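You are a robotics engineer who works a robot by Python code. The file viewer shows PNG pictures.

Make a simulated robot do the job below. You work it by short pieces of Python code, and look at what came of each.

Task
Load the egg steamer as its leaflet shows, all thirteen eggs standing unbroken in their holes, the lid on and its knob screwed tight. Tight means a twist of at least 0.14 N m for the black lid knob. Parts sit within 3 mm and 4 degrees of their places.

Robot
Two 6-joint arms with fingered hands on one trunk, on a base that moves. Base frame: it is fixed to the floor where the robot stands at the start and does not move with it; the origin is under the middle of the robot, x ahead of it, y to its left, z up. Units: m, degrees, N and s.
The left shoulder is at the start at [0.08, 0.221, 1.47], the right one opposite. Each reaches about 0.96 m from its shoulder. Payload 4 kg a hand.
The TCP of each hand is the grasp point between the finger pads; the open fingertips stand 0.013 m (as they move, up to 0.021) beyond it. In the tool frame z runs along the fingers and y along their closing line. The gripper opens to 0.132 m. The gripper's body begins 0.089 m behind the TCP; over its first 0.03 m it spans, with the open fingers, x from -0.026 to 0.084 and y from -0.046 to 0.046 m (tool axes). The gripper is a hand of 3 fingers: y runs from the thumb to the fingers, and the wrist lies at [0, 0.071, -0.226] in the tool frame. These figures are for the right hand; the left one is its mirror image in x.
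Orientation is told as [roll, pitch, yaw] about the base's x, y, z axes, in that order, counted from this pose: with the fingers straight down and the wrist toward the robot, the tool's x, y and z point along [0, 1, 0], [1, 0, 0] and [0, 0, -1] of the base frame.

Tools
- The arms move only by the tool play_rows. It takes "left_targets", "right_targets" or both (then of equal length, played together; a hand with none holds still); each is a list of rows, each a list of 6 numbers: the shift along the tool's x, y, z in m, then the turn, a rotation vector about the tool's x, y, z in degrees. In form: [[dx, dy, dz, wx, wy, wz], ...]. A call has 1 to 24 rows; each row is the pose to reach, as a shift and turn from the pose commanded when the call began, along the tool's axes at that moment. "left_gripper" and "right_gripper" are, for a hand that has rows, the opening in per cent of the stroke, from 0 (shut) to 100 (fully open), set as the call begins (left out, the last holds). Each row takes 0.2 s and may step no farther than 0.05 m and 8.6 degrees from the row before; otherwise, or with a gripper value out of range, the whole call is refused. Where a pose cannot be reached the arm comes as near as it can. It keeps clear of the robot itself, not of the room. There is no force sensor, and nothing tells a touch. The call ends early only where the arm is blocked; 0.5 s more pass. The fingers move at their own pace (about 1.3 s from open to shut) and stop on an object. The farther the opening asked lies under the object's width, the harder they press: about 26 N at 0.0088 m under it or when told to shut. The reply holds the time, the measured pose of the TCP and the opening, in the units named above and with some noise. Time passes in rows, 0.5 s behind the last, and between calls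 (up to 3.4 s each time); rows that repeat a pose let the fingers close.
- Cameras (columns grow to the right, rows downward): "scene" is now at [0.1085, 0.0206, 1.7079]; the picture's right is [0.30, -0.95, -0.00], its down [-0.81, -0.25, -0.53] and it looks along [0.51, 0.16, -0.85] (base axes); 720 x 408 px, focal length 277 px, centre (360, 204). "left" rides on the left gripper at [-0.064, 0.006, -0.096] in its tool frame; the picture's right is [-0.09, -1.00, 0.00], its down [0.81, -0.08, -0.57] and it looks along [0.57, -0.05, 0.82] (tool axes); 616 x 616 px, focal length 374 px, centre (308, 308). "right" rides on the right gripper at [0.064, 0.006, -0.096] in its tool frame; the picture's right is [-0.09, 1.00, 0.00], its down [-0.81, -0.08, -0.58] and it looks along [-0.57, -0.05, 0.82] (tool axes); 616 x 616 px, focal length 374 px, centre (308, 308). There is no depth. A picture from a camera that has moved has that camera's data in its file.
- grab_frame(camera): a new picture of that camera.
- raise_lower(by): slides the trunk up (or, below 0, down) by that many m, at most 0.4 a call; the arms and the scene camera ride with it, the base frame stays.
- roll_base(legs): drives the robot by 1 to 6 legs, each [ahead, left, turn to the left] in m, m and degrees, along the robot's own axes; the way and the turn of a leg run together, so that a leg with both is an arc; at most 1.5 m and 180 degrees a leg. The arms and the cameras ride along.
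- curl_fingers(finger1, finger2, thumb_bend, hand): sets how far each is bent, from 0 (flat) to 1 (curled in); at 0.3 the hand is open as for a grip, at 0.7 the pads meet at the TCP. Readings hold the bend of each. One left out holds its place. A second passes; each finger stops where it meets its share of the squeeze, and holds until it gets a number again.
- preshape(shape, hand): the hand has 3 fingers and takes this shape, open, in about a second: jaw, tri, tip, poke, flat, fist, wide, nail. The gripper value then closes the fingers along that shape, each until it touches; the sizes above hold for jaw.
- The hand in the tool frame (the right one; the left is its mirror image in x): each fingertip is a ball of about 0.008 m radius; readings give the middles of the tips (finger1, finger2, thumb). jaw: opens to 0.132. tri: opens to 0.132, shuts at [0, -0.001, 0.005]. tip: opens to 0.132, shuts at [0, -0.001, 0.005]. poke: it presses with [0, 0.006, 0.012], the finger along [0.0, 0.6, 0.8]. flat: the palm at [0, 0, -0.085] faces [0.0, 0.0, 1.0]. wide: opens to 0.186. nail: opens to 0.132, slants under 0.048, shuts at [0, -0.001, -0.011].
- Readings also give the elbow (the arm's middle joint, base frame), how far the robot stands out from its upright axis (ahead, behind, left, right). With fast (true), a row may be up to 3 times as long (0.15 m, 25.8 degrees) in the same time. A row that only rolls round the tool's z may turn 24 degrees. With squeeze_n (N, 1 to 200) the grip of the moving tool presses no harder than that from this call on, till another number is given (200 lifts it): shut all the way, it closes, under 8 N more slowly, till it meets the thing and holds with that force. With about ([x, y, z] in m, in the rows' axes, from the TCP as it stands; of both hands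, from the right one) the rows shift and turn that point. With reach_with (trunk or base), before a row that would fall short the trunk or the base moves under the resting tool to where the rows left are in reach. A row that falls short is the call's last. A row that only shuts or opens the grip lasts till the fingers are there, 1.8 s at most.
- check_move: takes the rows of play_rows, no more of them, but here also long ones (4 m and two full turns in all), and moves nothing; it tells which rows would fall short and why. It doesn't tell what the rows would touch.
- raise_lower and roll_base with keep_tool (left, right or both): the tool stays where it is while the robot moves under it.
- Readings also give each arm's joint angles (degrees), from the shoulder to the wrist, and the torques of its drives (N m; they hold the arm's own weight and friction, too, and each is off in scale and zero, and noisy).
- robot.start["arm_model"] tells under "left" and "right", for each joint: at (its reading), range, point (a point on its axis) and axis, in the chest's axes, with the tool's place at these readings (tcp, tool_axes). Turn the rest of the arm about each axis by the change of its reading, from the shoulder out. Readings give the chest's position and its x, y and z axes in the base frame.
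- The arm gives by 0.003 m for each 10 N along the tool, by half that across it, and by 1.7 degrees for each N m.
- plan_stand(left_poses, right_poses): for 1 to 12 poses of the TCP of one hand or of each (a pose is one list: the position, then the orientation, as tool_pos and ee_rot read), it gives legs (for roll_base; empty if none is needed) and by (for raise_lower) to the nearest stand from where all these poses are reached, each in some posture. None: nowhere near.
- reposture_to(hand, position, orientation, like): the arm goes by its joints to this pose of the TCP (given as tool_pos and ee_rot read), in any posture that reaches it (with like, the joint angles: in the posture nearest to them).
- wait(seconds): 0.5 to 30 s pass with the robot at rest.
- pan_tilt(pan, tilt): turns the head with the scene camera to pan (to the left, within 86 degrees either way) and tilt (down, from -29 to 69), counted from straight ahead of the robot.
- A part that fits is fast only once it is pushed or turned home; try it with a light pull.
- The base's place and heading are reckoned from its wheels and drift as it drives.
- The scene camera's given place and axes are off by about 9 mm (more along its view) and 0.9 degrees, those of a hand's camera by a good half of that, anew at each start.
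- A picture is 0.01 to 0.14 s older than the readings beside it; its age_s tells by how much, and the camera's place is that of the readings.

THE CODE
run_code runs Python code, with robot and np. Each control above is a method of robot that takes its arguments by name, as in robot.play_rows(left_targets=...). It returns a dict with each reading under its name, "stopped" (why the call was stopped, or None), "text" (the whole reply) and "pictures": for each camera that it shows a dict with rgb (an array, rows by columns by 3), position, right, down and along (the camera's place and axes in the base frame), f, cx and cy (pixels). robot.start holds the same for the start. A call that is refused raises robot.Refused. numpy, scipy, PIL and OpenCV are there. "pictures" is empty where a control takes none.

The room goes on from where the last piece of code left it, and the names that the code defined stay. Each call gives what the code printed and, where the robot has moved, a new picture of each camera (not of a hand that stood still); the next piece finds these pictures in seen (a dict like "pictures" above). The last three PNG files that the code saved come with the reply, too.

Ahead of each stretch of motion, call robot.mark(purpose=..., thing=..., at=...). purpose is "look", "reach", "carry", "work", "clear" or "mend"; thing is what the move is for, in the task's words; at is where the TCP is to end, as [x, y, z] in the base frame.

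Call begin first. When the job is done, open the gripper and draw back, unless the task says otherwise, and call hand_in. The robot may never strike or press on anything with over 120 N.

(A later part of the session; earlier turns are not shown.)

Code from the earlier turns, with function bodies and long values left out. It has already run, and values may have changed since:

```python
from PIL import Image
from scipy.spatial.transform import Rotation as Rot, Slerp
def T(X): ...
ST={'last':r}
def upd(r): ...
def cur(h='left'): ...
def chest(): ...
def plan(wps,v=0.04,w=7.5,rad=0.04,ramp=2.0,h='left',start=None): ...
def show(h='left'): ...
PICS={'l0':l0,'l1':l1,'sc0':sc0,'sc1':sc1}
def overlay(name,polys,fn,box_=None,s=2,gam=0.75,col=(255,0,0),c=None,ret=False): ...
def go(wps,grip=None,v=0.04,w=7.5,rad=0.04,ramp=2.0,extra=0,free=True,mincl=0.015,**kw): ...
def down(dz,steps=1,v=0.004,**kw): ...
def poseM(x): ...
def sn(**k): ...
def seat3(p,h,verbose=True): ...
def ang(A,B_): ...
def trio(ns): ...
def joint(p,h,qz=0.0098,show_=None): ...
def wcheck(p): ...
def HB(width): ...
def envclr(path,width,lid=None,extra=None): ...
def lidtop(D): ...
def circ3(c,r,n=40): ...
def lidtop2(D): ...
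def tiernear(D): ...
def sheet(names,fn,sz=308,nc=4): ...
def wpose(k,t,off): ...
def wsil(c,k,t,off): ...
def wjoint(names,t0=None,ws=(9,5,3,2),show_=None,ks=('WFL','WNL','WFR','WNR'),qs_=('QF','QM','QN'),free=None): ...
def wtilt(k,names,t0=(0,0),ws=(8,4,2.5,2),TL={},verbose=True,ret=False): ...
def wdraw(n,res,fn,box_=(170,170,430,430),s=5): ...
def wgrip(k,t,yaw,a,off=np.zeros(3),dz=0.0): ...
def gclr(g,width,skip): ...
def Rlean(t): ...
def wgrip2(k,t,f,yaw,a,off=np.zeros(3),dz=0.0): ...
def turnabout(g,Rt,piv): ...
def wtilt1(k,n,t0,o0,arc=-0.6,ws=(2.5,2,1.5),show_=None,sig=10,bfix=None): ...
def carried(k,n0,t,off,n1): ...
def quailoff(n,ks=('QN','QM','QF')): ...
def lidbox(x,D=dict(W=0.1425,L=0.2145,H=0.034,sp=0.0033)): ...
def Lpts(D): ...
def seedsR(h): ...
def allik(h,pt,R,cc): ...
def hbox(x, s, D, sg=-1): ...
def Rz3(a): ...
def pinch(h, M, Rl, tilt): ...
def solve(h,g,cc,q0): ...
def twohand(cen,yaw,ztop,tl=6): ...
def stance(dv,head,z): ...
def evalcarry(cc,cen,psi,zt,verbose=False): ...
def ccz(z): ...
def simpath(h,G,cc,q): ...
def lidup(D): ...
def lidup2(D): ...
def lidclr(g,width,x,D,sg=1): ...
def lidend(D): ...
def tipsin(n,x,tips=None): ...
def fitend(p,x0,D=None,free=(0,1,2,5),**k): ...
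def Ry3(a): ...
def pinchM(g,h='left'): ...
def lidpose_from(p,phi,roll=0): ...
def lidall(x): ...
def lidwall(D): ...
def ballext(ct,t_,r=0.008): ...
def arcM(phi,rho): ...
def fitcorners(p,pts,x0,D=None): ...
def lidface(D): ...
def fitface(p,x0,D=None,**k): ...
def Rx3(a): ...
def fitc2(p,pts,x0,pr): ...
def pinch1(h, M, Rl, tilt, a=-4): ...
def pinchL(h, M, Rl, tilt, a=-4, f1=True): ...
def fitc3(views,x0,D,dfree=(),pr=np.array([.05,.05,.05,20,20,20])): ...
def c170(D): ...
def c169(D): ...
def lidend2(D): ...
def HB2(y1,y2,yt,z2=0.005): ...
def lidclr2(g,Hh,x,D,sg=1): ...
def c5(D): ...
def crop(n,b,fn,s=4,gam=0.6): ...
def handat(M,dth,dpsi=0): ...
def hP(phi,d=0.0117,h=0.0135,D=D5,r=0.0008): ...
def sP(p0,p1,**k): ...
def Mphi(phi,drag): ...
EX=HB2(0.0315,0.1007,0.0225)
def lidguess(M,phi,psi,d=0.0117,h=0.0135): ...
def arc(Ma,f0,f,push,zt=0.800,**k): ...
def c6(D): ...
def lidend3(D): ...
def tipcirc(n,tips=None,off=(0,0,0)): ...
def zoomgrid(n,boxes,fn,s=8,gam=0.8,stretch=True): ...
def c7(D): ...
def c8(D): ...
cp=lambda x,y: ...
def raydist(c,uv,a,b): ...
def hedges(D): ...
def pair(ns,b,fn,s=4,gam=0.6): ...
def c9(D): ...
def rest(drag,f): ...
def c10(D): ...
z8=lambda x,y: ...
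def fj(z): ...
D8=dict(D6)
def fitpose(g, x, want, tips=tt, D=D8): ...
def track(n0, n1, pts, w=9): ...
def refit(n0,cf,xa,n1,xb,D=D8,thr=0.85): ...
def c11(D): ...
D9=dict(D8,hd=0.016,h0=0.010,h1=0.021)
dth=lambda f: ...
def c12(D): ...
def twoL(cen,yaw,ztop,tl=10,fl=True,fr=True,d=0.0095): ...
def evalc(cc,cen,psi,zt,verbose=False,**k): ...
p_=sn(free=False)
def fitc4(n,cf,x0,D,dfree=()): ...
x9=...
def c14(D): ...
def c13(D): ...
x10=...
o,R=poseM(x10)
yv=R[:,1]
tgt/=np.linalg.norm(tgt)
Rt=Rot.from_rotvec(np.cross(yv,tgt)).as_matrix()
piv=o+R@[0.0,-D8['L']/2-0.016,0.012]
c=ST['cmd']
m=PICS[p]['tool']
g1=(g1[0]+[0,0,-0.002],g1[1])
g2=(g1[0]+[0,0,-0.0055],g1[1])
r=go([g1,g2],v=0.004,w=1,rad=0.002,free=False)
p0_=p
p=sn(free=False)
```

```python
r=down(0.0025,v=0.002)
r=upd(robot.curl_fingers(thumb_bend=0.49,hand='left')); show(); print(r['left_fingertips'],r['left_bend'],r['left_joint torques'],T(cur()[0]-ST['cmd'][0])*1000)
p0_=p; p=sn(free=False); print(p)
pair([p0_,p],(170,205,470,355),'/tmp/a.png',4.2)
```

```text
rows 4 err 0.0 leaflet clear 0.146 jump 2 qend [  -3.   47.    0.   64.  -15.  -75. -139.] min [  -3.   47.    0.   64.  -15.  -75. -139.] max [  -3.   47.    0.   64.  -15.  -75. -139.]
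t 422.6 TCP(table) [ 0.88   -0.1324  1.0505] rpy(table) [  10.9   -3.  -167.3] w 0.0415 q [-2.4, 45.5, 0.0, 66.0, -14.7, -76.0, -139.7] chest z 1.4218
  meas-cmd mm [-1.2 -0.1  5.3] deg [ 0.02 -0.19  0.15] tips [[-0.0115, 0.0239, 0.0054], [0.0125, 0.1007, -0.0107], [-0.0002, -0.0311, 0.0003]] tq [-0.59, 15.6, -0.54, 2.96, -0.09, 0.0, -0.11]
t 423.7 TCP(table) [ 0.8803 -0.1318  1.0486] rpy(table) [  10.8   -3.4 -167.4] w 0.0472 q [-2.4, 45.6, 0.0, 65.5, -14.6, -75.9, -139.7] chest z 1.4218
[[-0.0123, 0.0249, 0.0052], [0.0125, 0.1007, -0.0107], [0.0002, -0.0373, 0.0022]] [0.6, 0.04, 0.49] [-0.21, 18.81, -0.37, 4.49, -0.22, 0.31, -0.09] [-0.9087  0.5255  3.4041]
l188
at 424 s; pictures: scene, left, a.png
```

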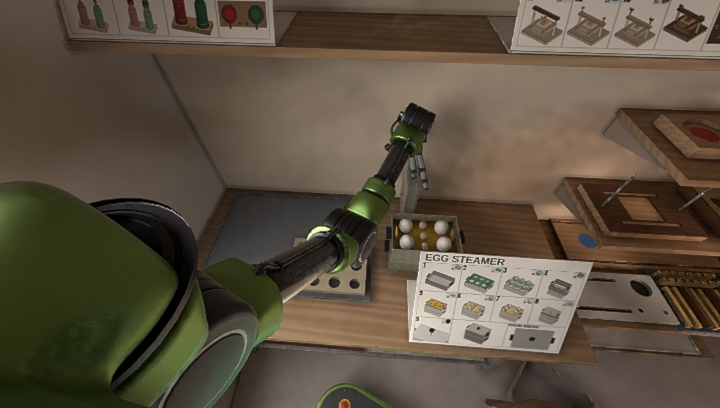

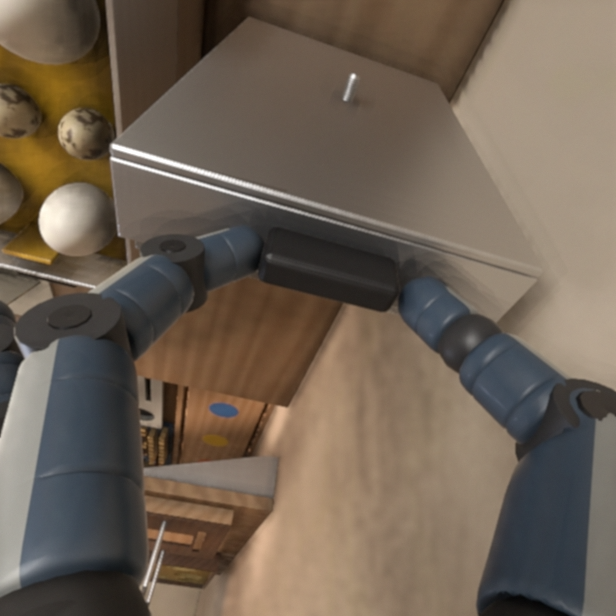

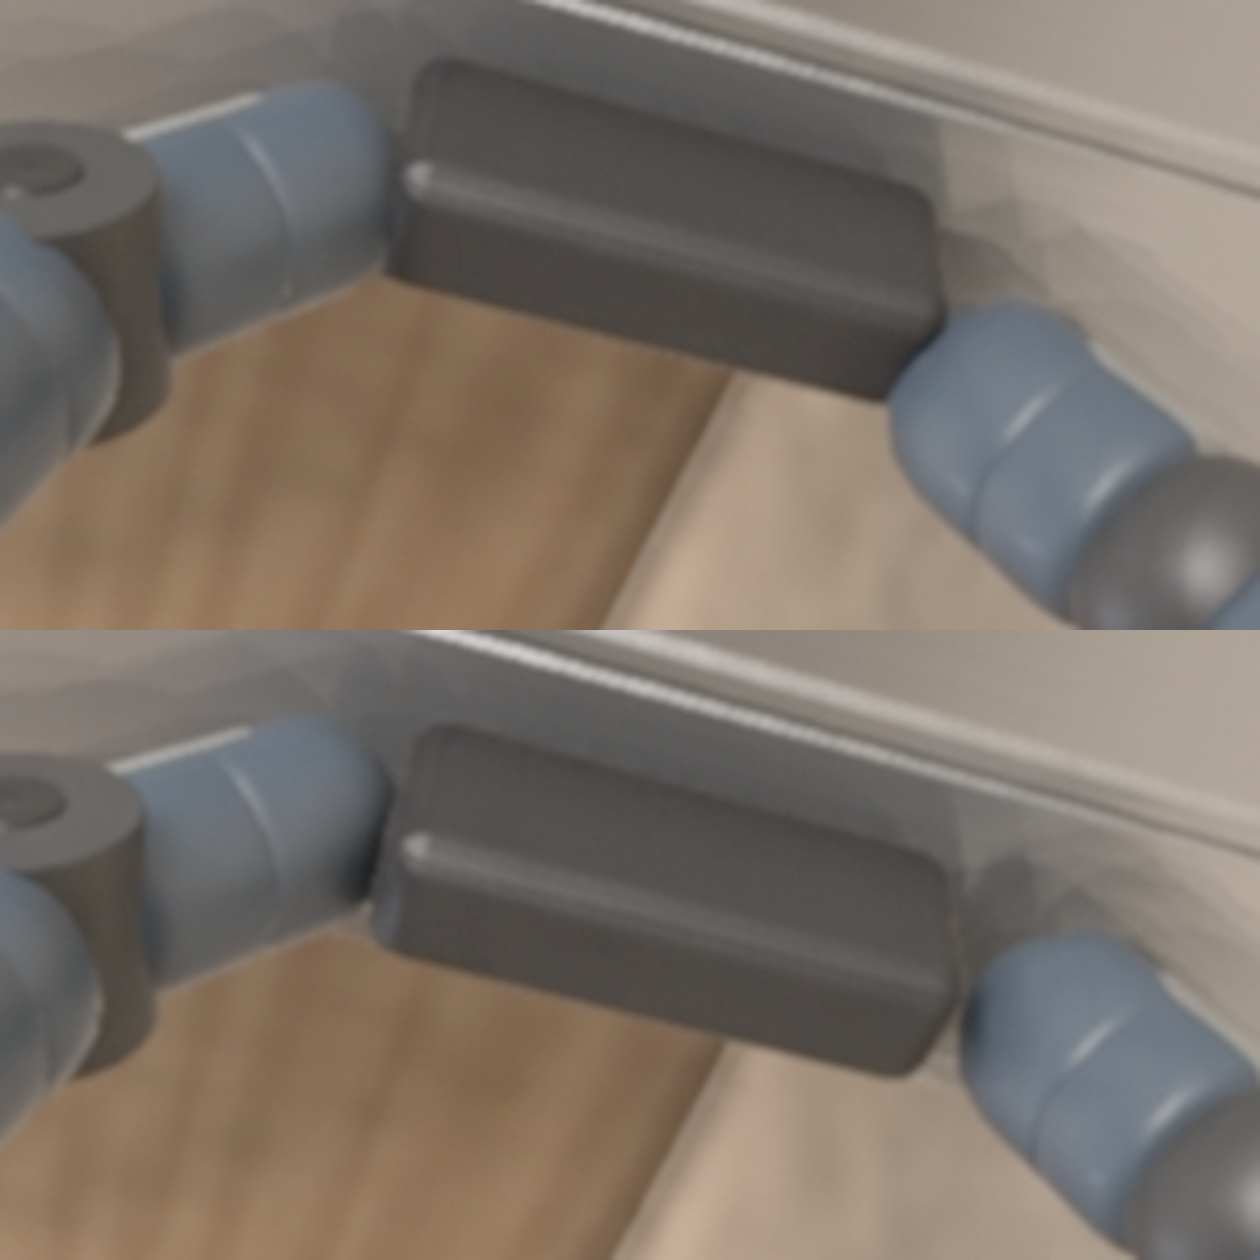

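```python
def refit2(n0,cf,xa,n1,shift,D=D8,thr=0.85):
    C=cf(D); tr=track(n0,n1,[(uv,np.array(uv)+np.array(s_)) for (P,uv),s_ in zip(C,shift)],w=7); print(np.round(tr,2).tolist())
    C1=[(P,(t[0],t[1])) for (P,_),t in zip(C,tr) if t[2]>thr]
    x=fitc4(n1,lambda D_:C1,xa,D); o,R=poseM(x)
    print('tips',((tipsin(n1,x)-[0,D['L']/2,0])*1000).round(1)[[0,2]].tolist(),'foot',(o+R@[0,-D['L']/2-0.016,0.0155]).round(4)); return x,(lambda D_:C1)
x11,c15=refit2('l186',c14,x10,p,[(-8,12),(7,13),(-7,9),(0,3),(3,4)])
overlay(p,tipcirc(p)+hbox(x11,1,D8,1)+lidall(x11)[:-12],'/tmp/a.png',s=2,gam=0.6)
```

```text
[[109.7, 144.8, 0.95], [540.95, 270.5, 0.81], [118.6, 236.9, 0.84], [248.6, 15.75, 1.0], [437.3, 82.95, 0.99]]
res [-0.  0.  0.  0.  0.  0.] [] o [ 0.8793 -0.1113  0.9187] x [0.999 0.045 0.007] y [-0.007 -0.002  1.   ] phi 90.1
tips [[-26.7, 17.1, 13.5], [36.8, 18.2, 14.1]] foot [ 0.8809 -0.1265  0.796 ]
at 424 s; pictures: a.png
```

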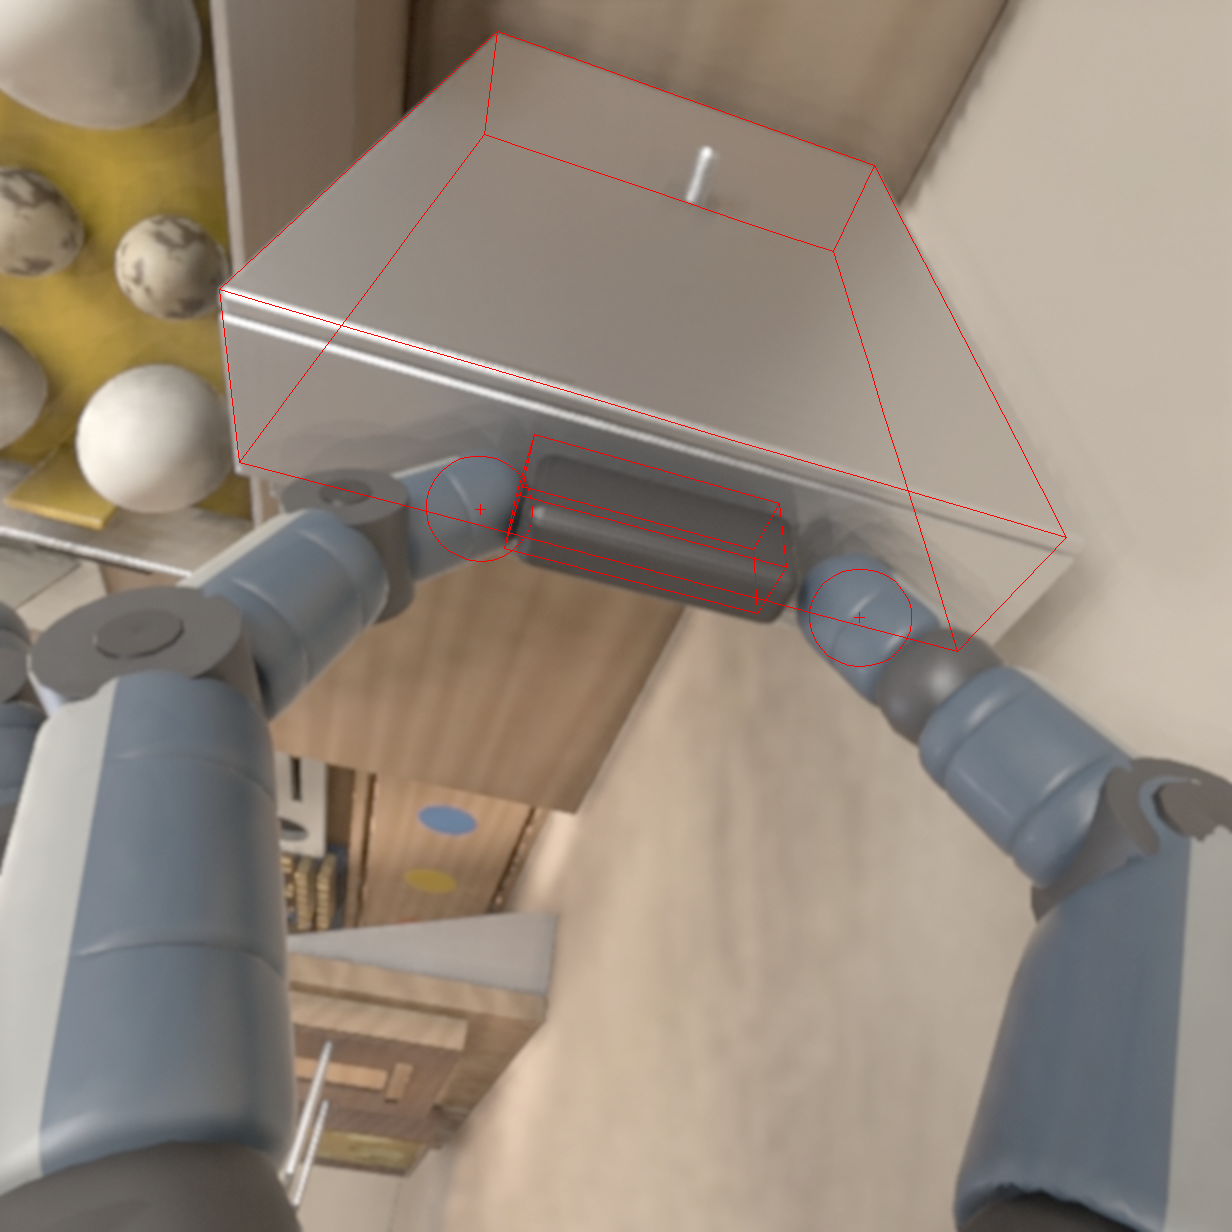

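```python
x11,c15=refit2('l186',c14,x10,p,[(-8,12),(7,13),(-7,9),(0,3),(3,4)],thr=0.7)
overlay(p,tipcirc(p)+hbox(x11,1,D8,1)+lidall(x11)[:-12],'/tmp/a.png',box_=(100,130,560,360),s=2.8,gam=0.6)
```

```text
[[109.7, 144.8, 0.95], [540.95, 270.5, 0.81], [118.6, 236.9, 0.84], [248.6, 15.75, 1.0], [437.3, 82.95, 0.99]]
res [-0.6  0.7  0.2  0.2  0.7 -1.3 -0.9 -0.   0.5  0.4] [] o [ 0.8798 -0.1104  0.9212] x [0.999 0.044 0.001] y [-0.001  0.004  1.   ] phi 89.8
tips [[-28.1, 14.4, 15.0], [35.4, 15.9, 15.5]] foot [ 0.8806 -0.1263  0.7986]
at 424 s; pictures: a.png
```

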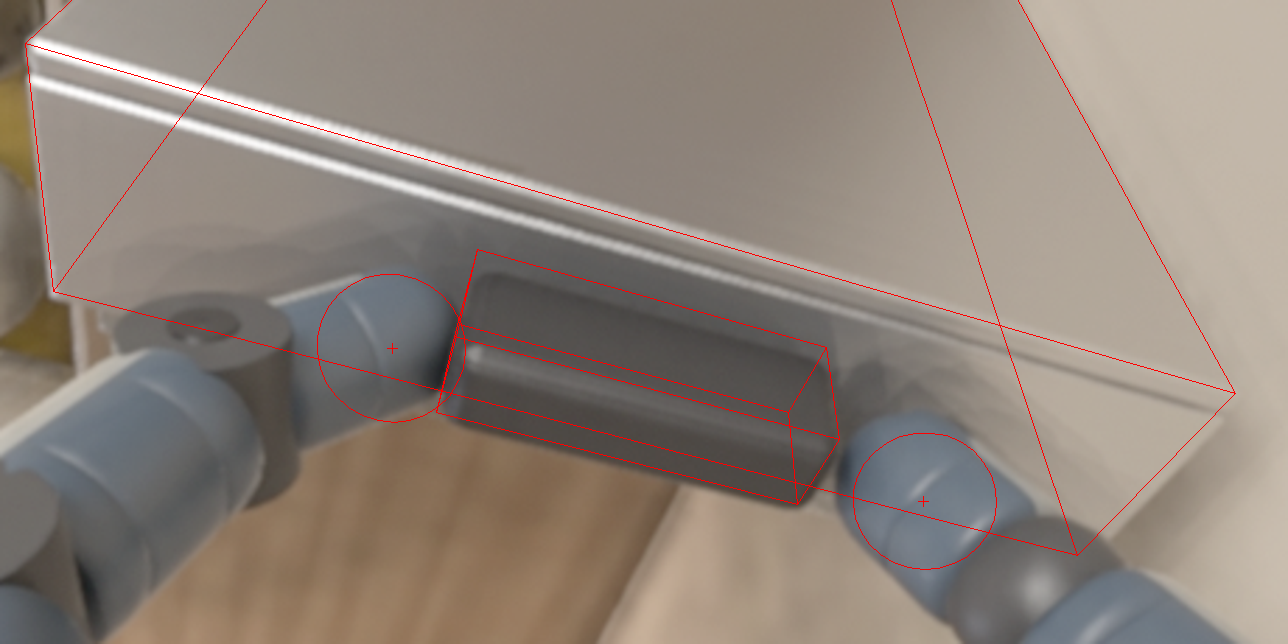

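```python
r=upd(robot.wait(seconds=0.5)); show(); print(r['left_fingertips'],r['left_bend'],r['left_joint torques'],T(cur()[0]-ST['cmd'][0])*1000)
p0_=p; p=sn(free=False); print(p)
pair([p0_,p],(170,205,520,385),'/tmp/a.png',3.6)
```

```text
t 424.2 TCP(table) [ 0.8802 -0.1318  1.049 ] rpy(table) [  10.8   -3.4 -167.4] w 0.047 q [-2.4, 45.6, 0.0, 65.5, -14.6, -75.9, -139.7] chest z 1.4218
[[-0.0118, 0.0243, 0.006], [0.0125, 0.1007, -0.0107], [0.0003, -0.0363, 0.002]] [0.6, 0.04, 0.5] [-0.26, 18.33, -0.47, 4.25, -0.24, 0.32, -0.07] [-1.008   0.5377  3.8041]
l189
at 424 s; pictures: scene, a.png
```

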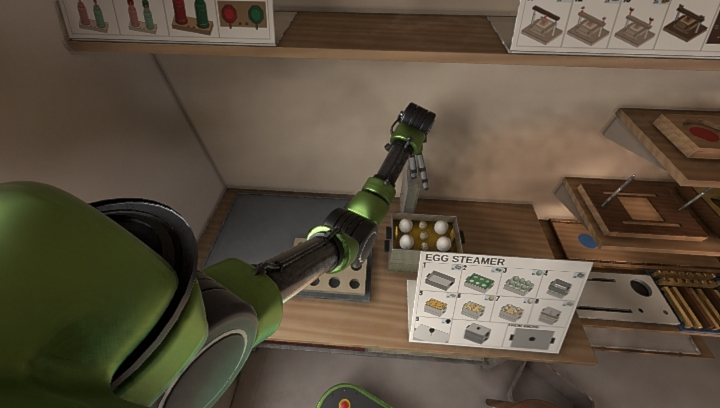

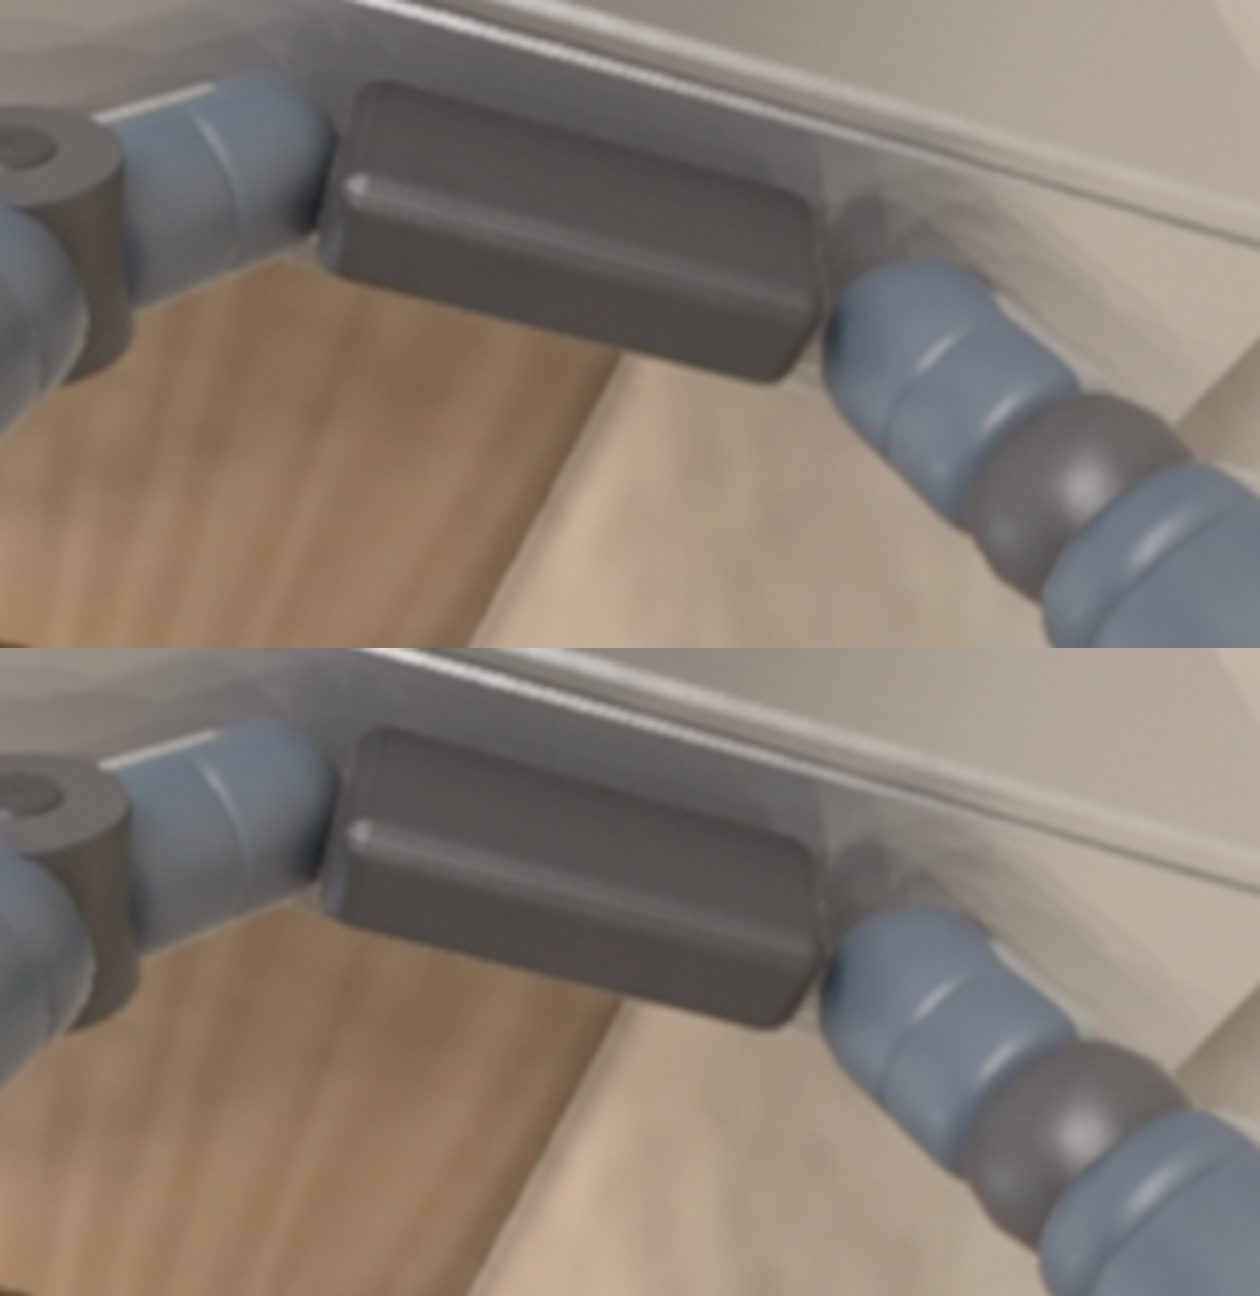

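```python
r=upd(robot.curl_fingers(finger1=0.622,thumb_bend=0.595,hand='left')); show(); print(r['left_fingertips'],r['left_bend'],r['left_joint torques'],T(cur()[0]-ST['cmd'][0])*1000)
p0_=p; p=sn(free=False); print(p)
pair([p0_,p],(170,205,520,385),'/tmp/a.png',3.6)
x12,c16=refit2('l188',c15,x11,p,[(0,0)]*5,thr=0.7)
```

```text
t 425.5 TCP(table) [ 0.8813 -0.1312  1.0483] rpy(table) [  10.9   -2.7 -167.3] w 0.04 q [-2.5, 45.3, 0.0, 66.1, -14.9, -75.6, -139.6] chest z 1.4232
[[-0.0119, 0.0295, 0.0054], [0.0125, 0.1007, -0.0107], [0.0003, -0.0254, 0.004]] [0.57, 0.04, 0.6] [-0.77, 17.21, -0.24, 3.62, 0.17, -0.33, -0.11] [0.0699 1.1106 3.1041]
l190
[[97.7, 141.05, 0.52], [528.95, 272.25, 0.76], [118.6, 242.4, 0.73], [242.35, 11.5, 0.99], [430.55, 81.45, 0.99]]
res [ 0.   1.   0.4 -1.1 -1.3  1.   0.6 -0.9] [] o [ 0.8809 -0.1127  0.9206] x [ 0.999  0.04  -0.007] y [ 0.008 -0.013  1.   ] phi 90.8
tips [[-32.2, 15.6, 12.4], [24.0, 17.1, 14.0]] foot [ 0.8806 -0.1265  0.7978]
at 426 s; pictures: scene, left, a.png
```

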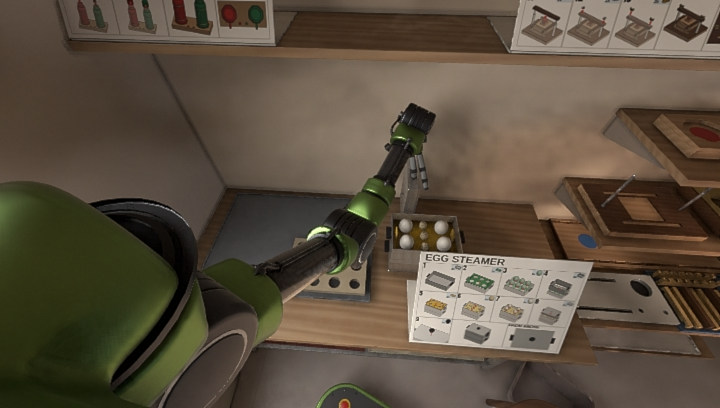

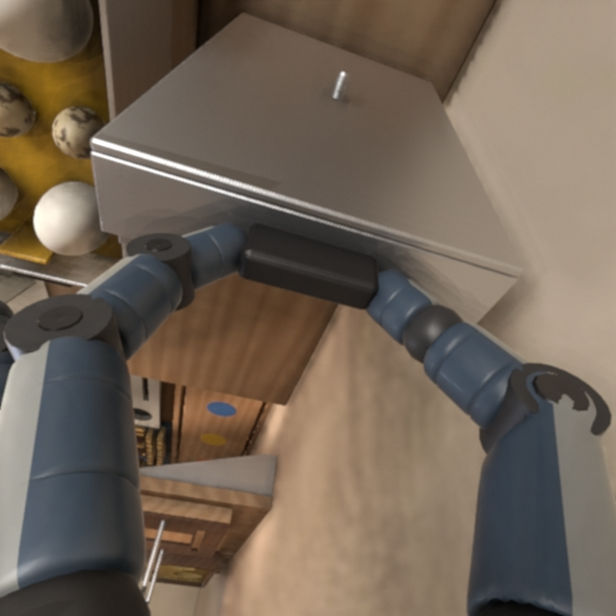

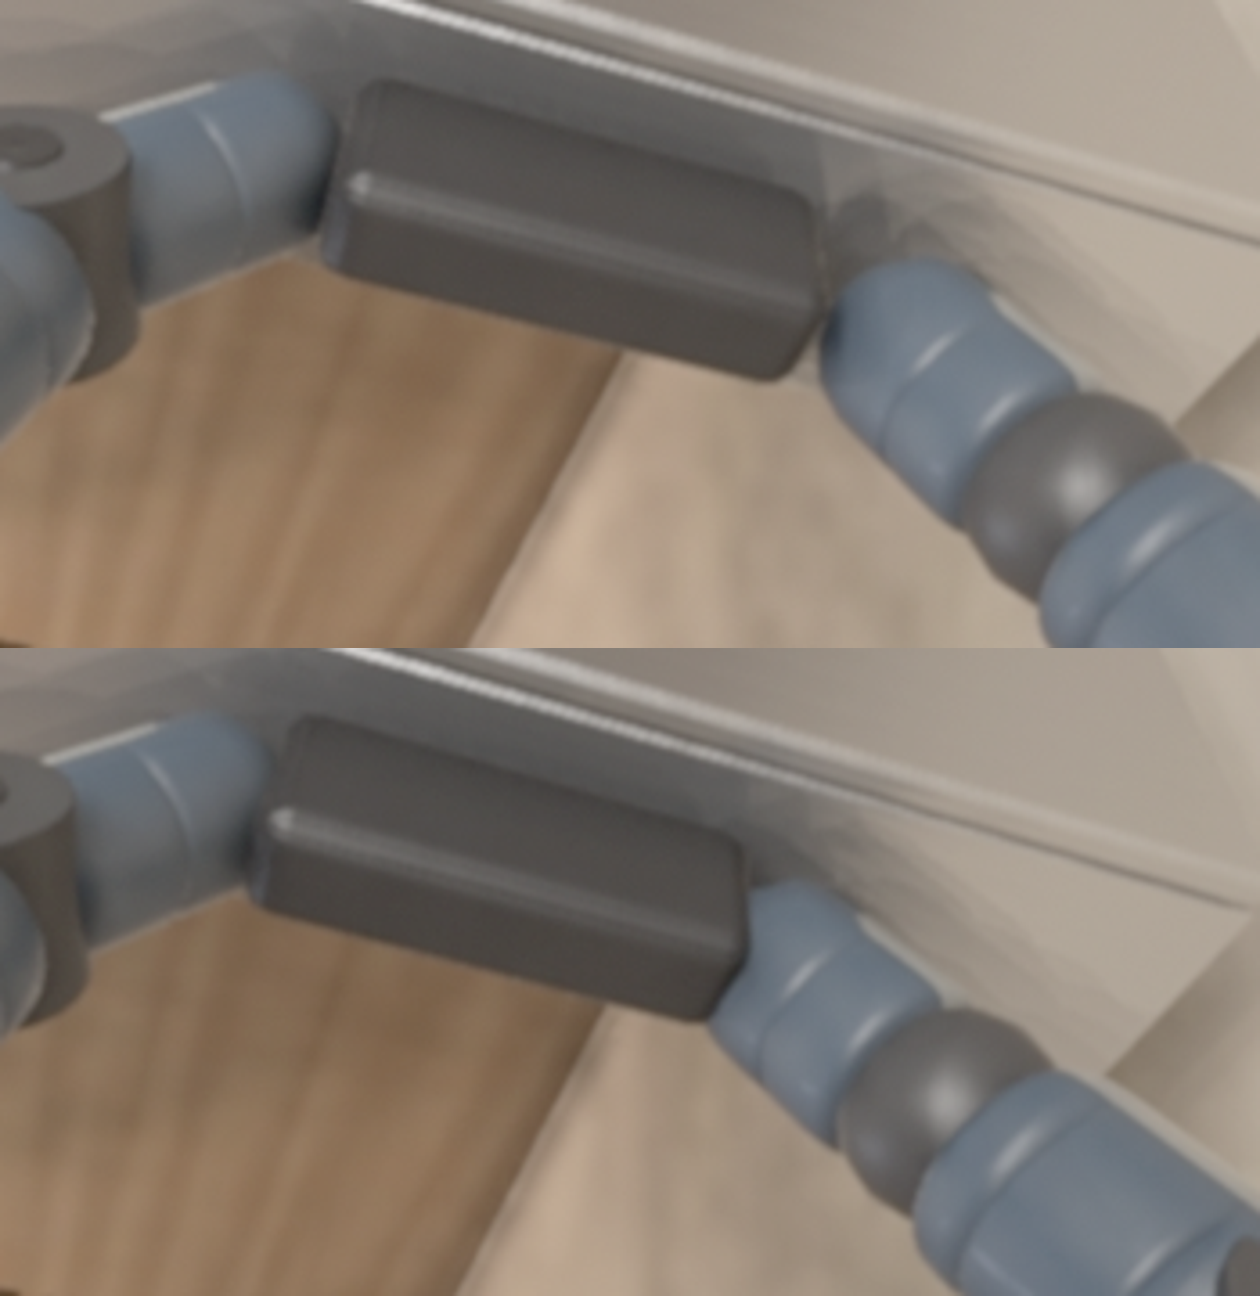

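```python
c=ST['cmd']; goal=(c[0]+[0,0,0.0115],c[1])
robot.mark(purpose='mend',thing='lid',at=[float(a) for a in goal[0]])
r=go([goal],v=0.004,w=1,free=False); print(r['left_width'],r['left_bend'])
p0_=p; p=sn(); print(p)
pair([p0_,p],(170,205,520,385),'/tmp/a.png',3.6)
zoomgrid(p,[(70,125,115,245),(500,250,545,300),(220,0,270,35),(405,60,455,110)],'/tmp/b.png',s=7)
```

```text
rows 5 err 0.0 leaflet clear 0.147 jump 2 qend [  -3.   47.    0.   65.  -15.  -77. -140.] min [  -3.   46.    0.   64.  -15.  -77. -140.] max [  -3.   47.    0.   65.  -15.  -75. -139.]
t 426.9 TCP(table) [ 0.879  -0.1311  1.055 ] rpy(table) [  10.8   -3.2 -167.3] w 0.0401 q [-2.4, 45.4, 0.0, 67.1, -14.5, -77.1, -140.0] chest z 1.4223
  meas-cmd mm [-2.2  1.2 -1.7] deg [0.07 0.02 0.14] tips [[-0.013, 0.03, 0.007], [0.0125, 0.1007, -0.0107], [0.0002, -0.0245, 0.0042]] tq [-0.29, 23.93, -0.58, 7.96, -0.07, 0.53, 0.04]
0.0401 [0.57, 0.04, 0.6]
l191
at 427 s; pictures: scene, left, a.png, b.png
```

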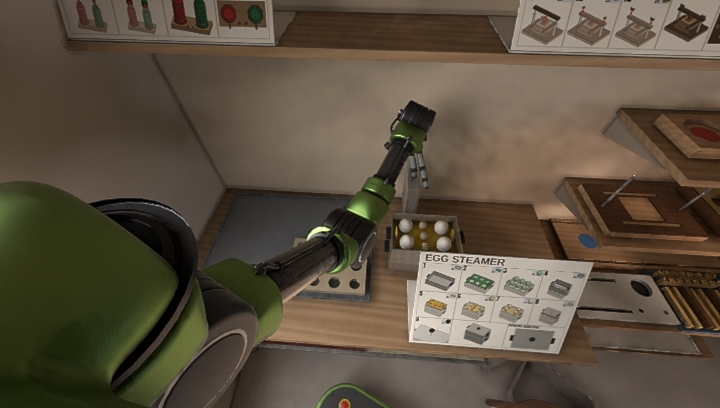

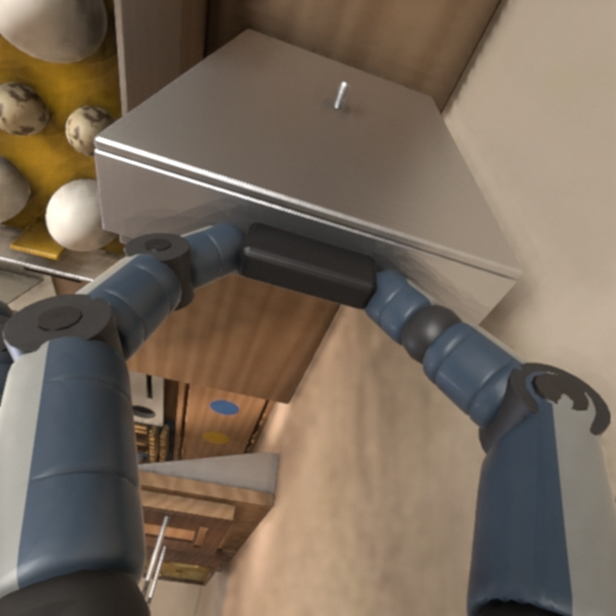

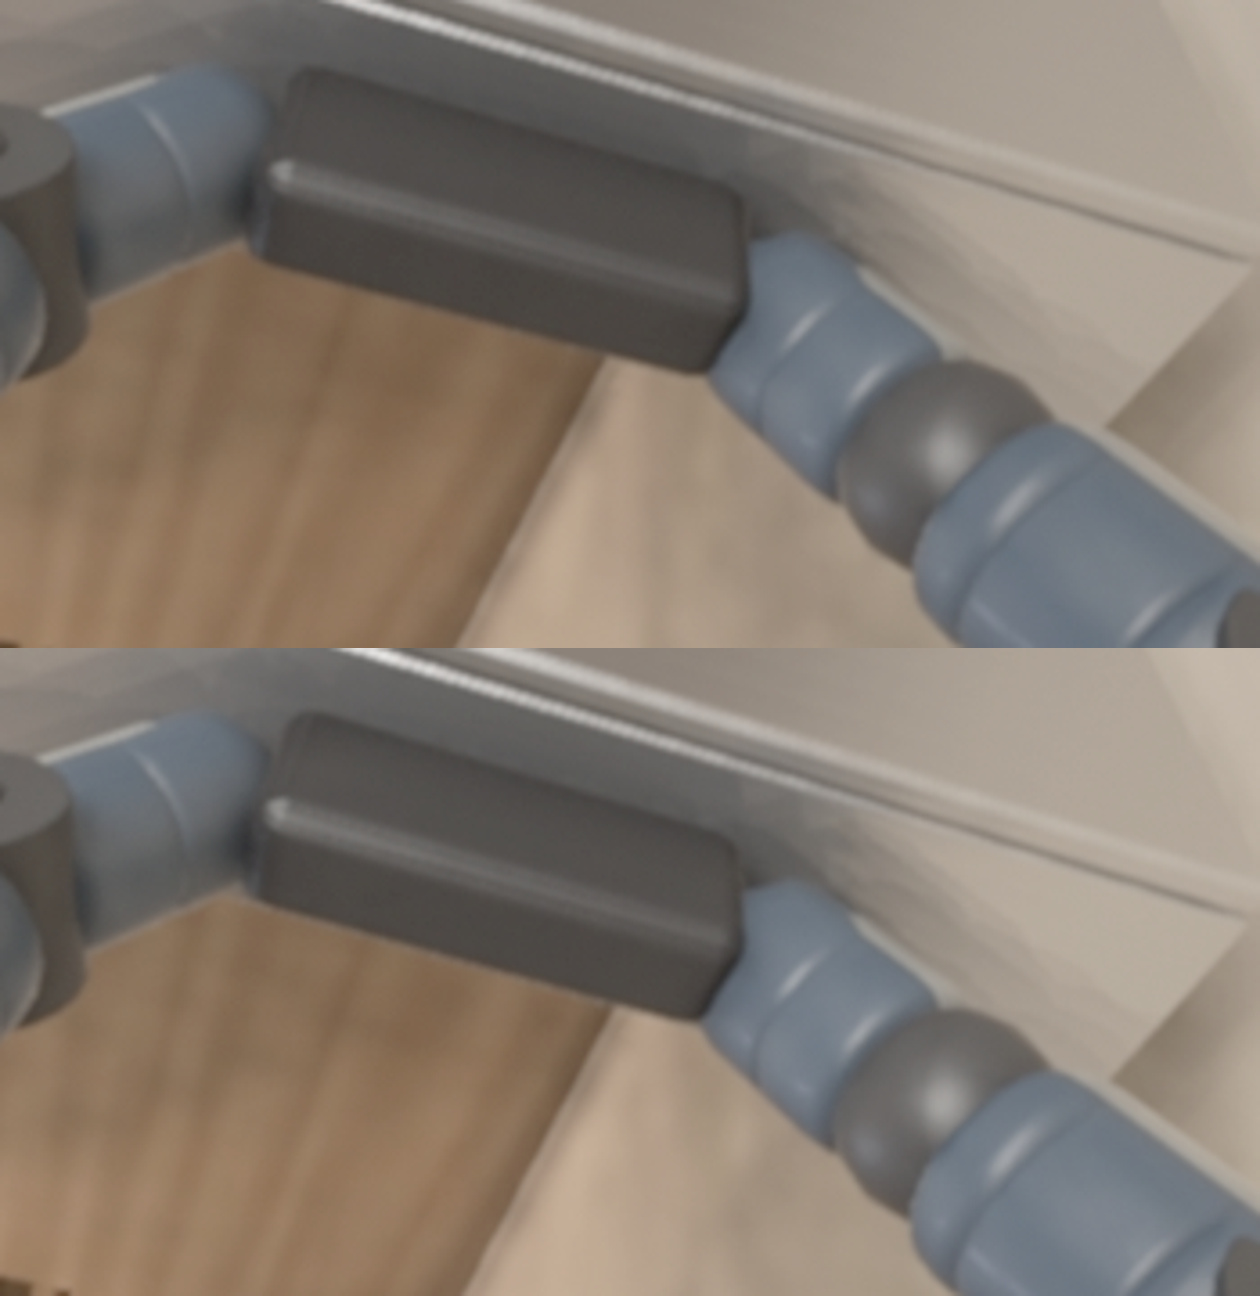

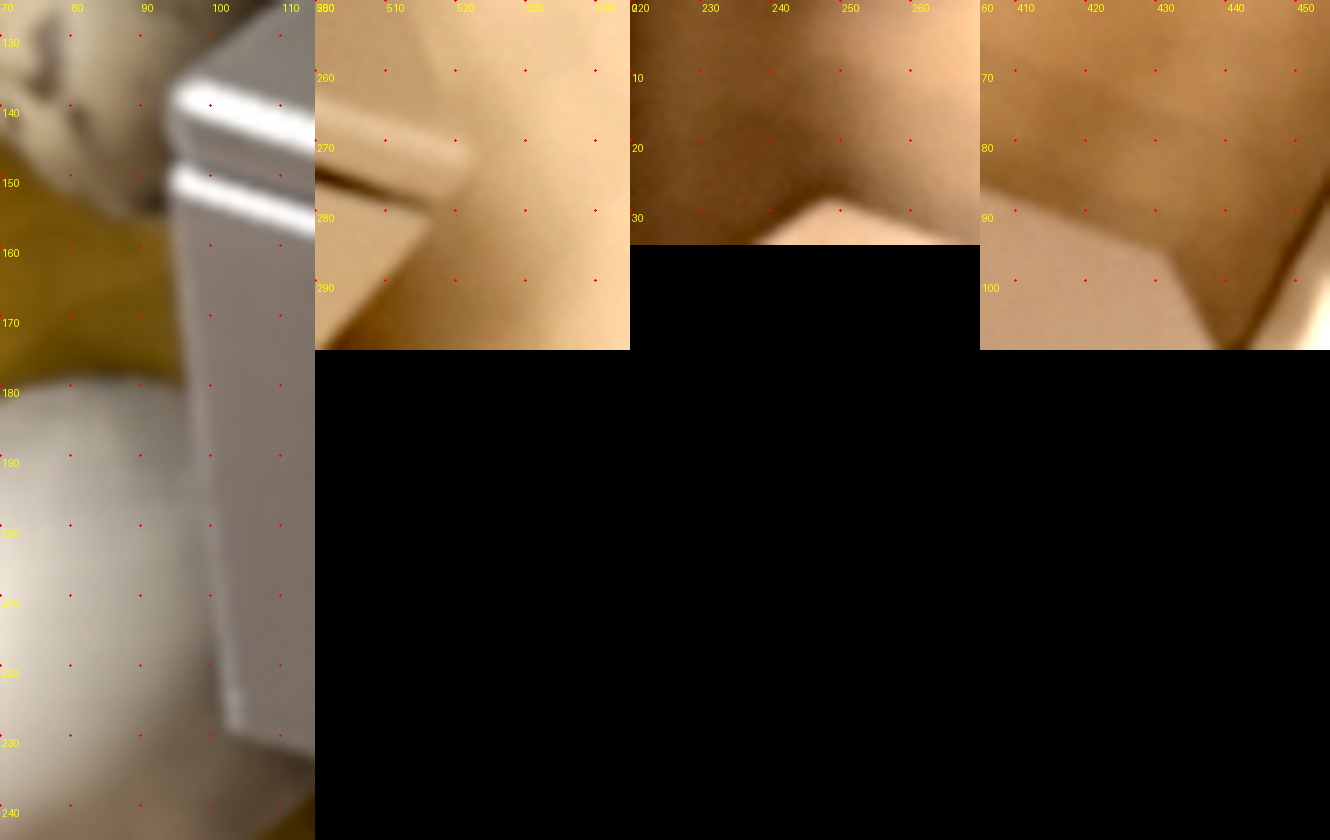

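```python
def c17(D):
    w,l,i,Hs,H=D['W']/2,D['L']/2,D['ins'],D['H']+D['sp'],D['H']
    return [((-w,l,0),(93.6,137.8)),((w,l,0),(522.6,272.3)),((-w,l,H),(102.5,229.7)),((-w,-l,0),(248,27.3)),((w,-l,0),(432.3,95.8))]
x13=fitc4(p,c17,x11,D8); o,R=poseM(x13); print(((tipsin(p,x13)-[0,D8['L']/2,0])*1000).round(1)[[0,2]].tolist(),'foot',(o+R@[0,-D8['L']/2-0.016,0.0155]).round(4))
tt=np.array([[-0.0125,0.0298,0.0064],[0.0125,0.1007,-0.0107],[0.0002,-0.025,0.0041]]); mt=(tt[0]+tt[2])/2+[-0.001,0,0.0055]
G0=ST['cmd']; M0=T(G0[0]+G0[1]@mt); A0=R[:,0].copy(); at=tt[2]-tt[0]; print('M0',M0,'lid x',A0,'tips axis',T(G0[1]@at)/np.linalg.norm(at))
psi0=np.degrees(np.arctan2(A0[1],A0[0])); A0[2]=0; A0/=np.linalg.norm(A0)
m190=PICS['l190']['tool']; Lr=T(m190[0]+m190[1]@mt)[2]-0.800; print('standing pinch height',Lr,'d',Lr-D9['L']-0.016)
PS=30.; dps=PS-psi0; ev=Rz3(PS)@[0,1,0]; ZB=0.8237; kk=dict(d=Lr-D9['L']-0.016,h=0.016,D=dict(D9,h0=0.0105,h1=0.0215))
F0=np.array([0.591,0.231,0]); Mt=F0+ev*0.012; Mt[2]=ZB+hP(87,**kk)
WC=[handat(M0+[0,0,0.02],0,0),handat(np.array([0.868,-0.02,1.082]),0,2),handat(np.array([0.80,0.11,1.085]),0,12),handat(np.array([0.66,0.225,1.085]),0,dps-3),handat(Mt+[0,0,0.018],0,dps),handat(Mt+[0,0,0.006],0,dps)]
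dthL=lambda f: np.interp(f,[87,142,180],[0,0,38])
backL=lambda f: np.interp(f,[146,170],[0,0.05])
WL=[handat(arc(Mt,87,f,0,zt=ZB,**kk)+ev*backL(f),dthL(f),dps) for f in np.linspace(90,180,19)]
print('end pinch',T(WL[-1][0]+WL[-1][1]@mt),'centre',T(WL[-1][0]+WL[-1][1]@mt)+ev*(D9['L']/2+0.009))
path=plan(WC,v=0.02,w=3,start=G0); S=simpath('left',path[::3]+WL[::2],chest(),np.array(ST['last']['left_joint angles'])); print(S.round(2)); envclr(path+WL,0.04,extra=EX)
```

```text
res [-0.8 -0.  -0.   0.3  1.1 -0.5 -0.7  0.2  0.3  0.1] [] o [ 0.8785 -0.1151  0.9278] x [0.999 0.036 0.034] y [-0.035  0.032  0.999] phi 88.1
[[-26.7, 14.1, 14.7], [29.5, 14.3, 16.9]] foot [ 0.8833 -0.1345  0.8059]
M0 [ 0.8771 -0.1281  1.0449] lid x [0.9988 0.036  0.0338] tips axis [0.9996 0.0035 0.0283]
standing pinch height 0.2372468511776722 d 0.007946851177672201
end pinch [0.6912 0.0575 0.8477] centre [0.6333 0.1577 0.8477]
[[  -2.61   47.16    0.     65.54  -14.61  -77.36 -140.05    0.      0.15]
 [   0.77   45.09    0.     73.32  -12.84  -82.35 -143.74    0.      0.17]
 [   5.69   41.69    0.     81.34  -10.67  -86.27 -147.63    0.      0.19]
 [  10.11   36.99    0.     90.81  -10.06  -90.81 -149.27    0.      0.21]
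 [  14.73   32.43    0.     99.49   -9.76  -94.8  -150.4     0.      0.23]
 [  19.2    27.53    0.    108.48   -9.69  -98.81 -151.27    0.      0.26]
 [  23.4    22.12    0.    117.94   -9.87 -102.8  -151.92    0.      0.28]
 [  28.53   17.12    0.    126.26   -9.46 -106.   -153.04    0.      0.3 ]
 [  33.54   11.28    0.    134.84   -8.61 -108.56 -154.41    0.      0.31]
 [  37.18    4.23    0.    141.87   -7.54 -108.4  -155.37    0.      0.33]
 [  34.82    3.07    0.    140.6    -8.94 -106.2  -153.6     0.      0.33]
 [  27.4     4.6     0.    137.99  -13.56 -106.   -148.84    0.      0.31]
 [  20.94    5.75    0.    134.18  -17.35 -104.52 -144.06    0.      0.29]
 [  15.55    6.56    0.    129.41  -20.25 -101.94 -139.25    0.      0.26]
 [  11.22    7.1     0.    123.91  -22.38  -98.46 -134.44    0.      0.23]
 [   7.86    7.58    0.    118.05  -23.95  -94.55 -129.87    0.      0.21]
 [   2.98   10.77    0.    108.8   -31.12  -94.85 -128.75    0.      0.16]
 [  -0.36   13.34    0.     98.71  -38.27  -95.17 -128.68    0.      0.13]
 [  -2.76   15.92    0.     87.08  -44.58  -94.74 -127.64    0.      0.1 ]
 [  -5.61   22.01    0.     68.86  -50.15  -93.73 -123.36    0.      0.07]]
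  clear mm {'steamer': (31.7, 47), 'eggs': (43.8, 47), 'wall': (30.3, 0), 'shelf': (65.7, 16), 'table': (29.6, 47), 'leaflet': (92.6, 47)}
at 427 s; pictures: none, as the robot has not moved
```

```python
Gs=G0; G0=turnabout(Gs,Ry3(1.6),M0); 
WC=[handat(M0+[0,0.005,0.022],0,0),handat(np.array([0.872,-0.02,1.08]),0,2),handat(np.array([0.80,0.115,1.083]),0,12),handat(np.array([0.66,0.228,1.083]),0,dps-3),handat(Mt+[0,0,0.009],0,dps)]
path=plan(WC,v=0.031,w=4,rad=0.05,ramp=4,start=Gs); print(len(path)); envclr(path,0.04,extra=EX)
robot.mark(purpose='carry',thing='lid',at=[float(a) for a in WC[-1][0]])
assert len(path)<=24
r=go(WC,v=0.031,w=4,rad=0.05,ramp=4,free=False); print(r['left_width'],r['left_bend'])
p0_=p; p=sn(); print(p)
pair([p0_,p],(170,205,520,385),'/tmp/a.png',3.6)
```

```text
22
  clear mm {'steamer': (125.4, 0), 'eggs': (118.3, 0), 'wall': (29.4, 1), 'shelf': (66.0, 13), 'table': (240.1, 0), 'leaflet': (211.0, 0)}
rows 22 err 0.0 leaflet clear 0.152 jump 5 qend [  37.    5.    0.  141.   -7. -110. -155.] min [  -3.    5.    0.   65.  -14. -110. -155.] max [  37.   48.    0.  141.   -7.  -77. -140.]
t 431.7 TCP(table) [0.5892 0.24   1.0812] rpy(table) [  10.7   -4.8 -139.7] w 0.04 q [38.3, 3.8, 0.0, 141.0, -6.3, -108.5, -155.5] chest z 1.4227
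  meas-cmd mm [-1.6  0.2 -0.3] deg [-0.16 -0.08 -0.2 ] tips [[-0.013, 0.03, 0.007], [0.0125, 0.1007, -0.0107], [0.0002, -0.0245, 0.0042]] tq [-0.26, 8.55, -0.49, 5.69, 0.07, 0.6, 0.0]
0.04 [0.57, 0.04, 0.6]
l192
at 432 s; pictures: scene, left, a.png
```

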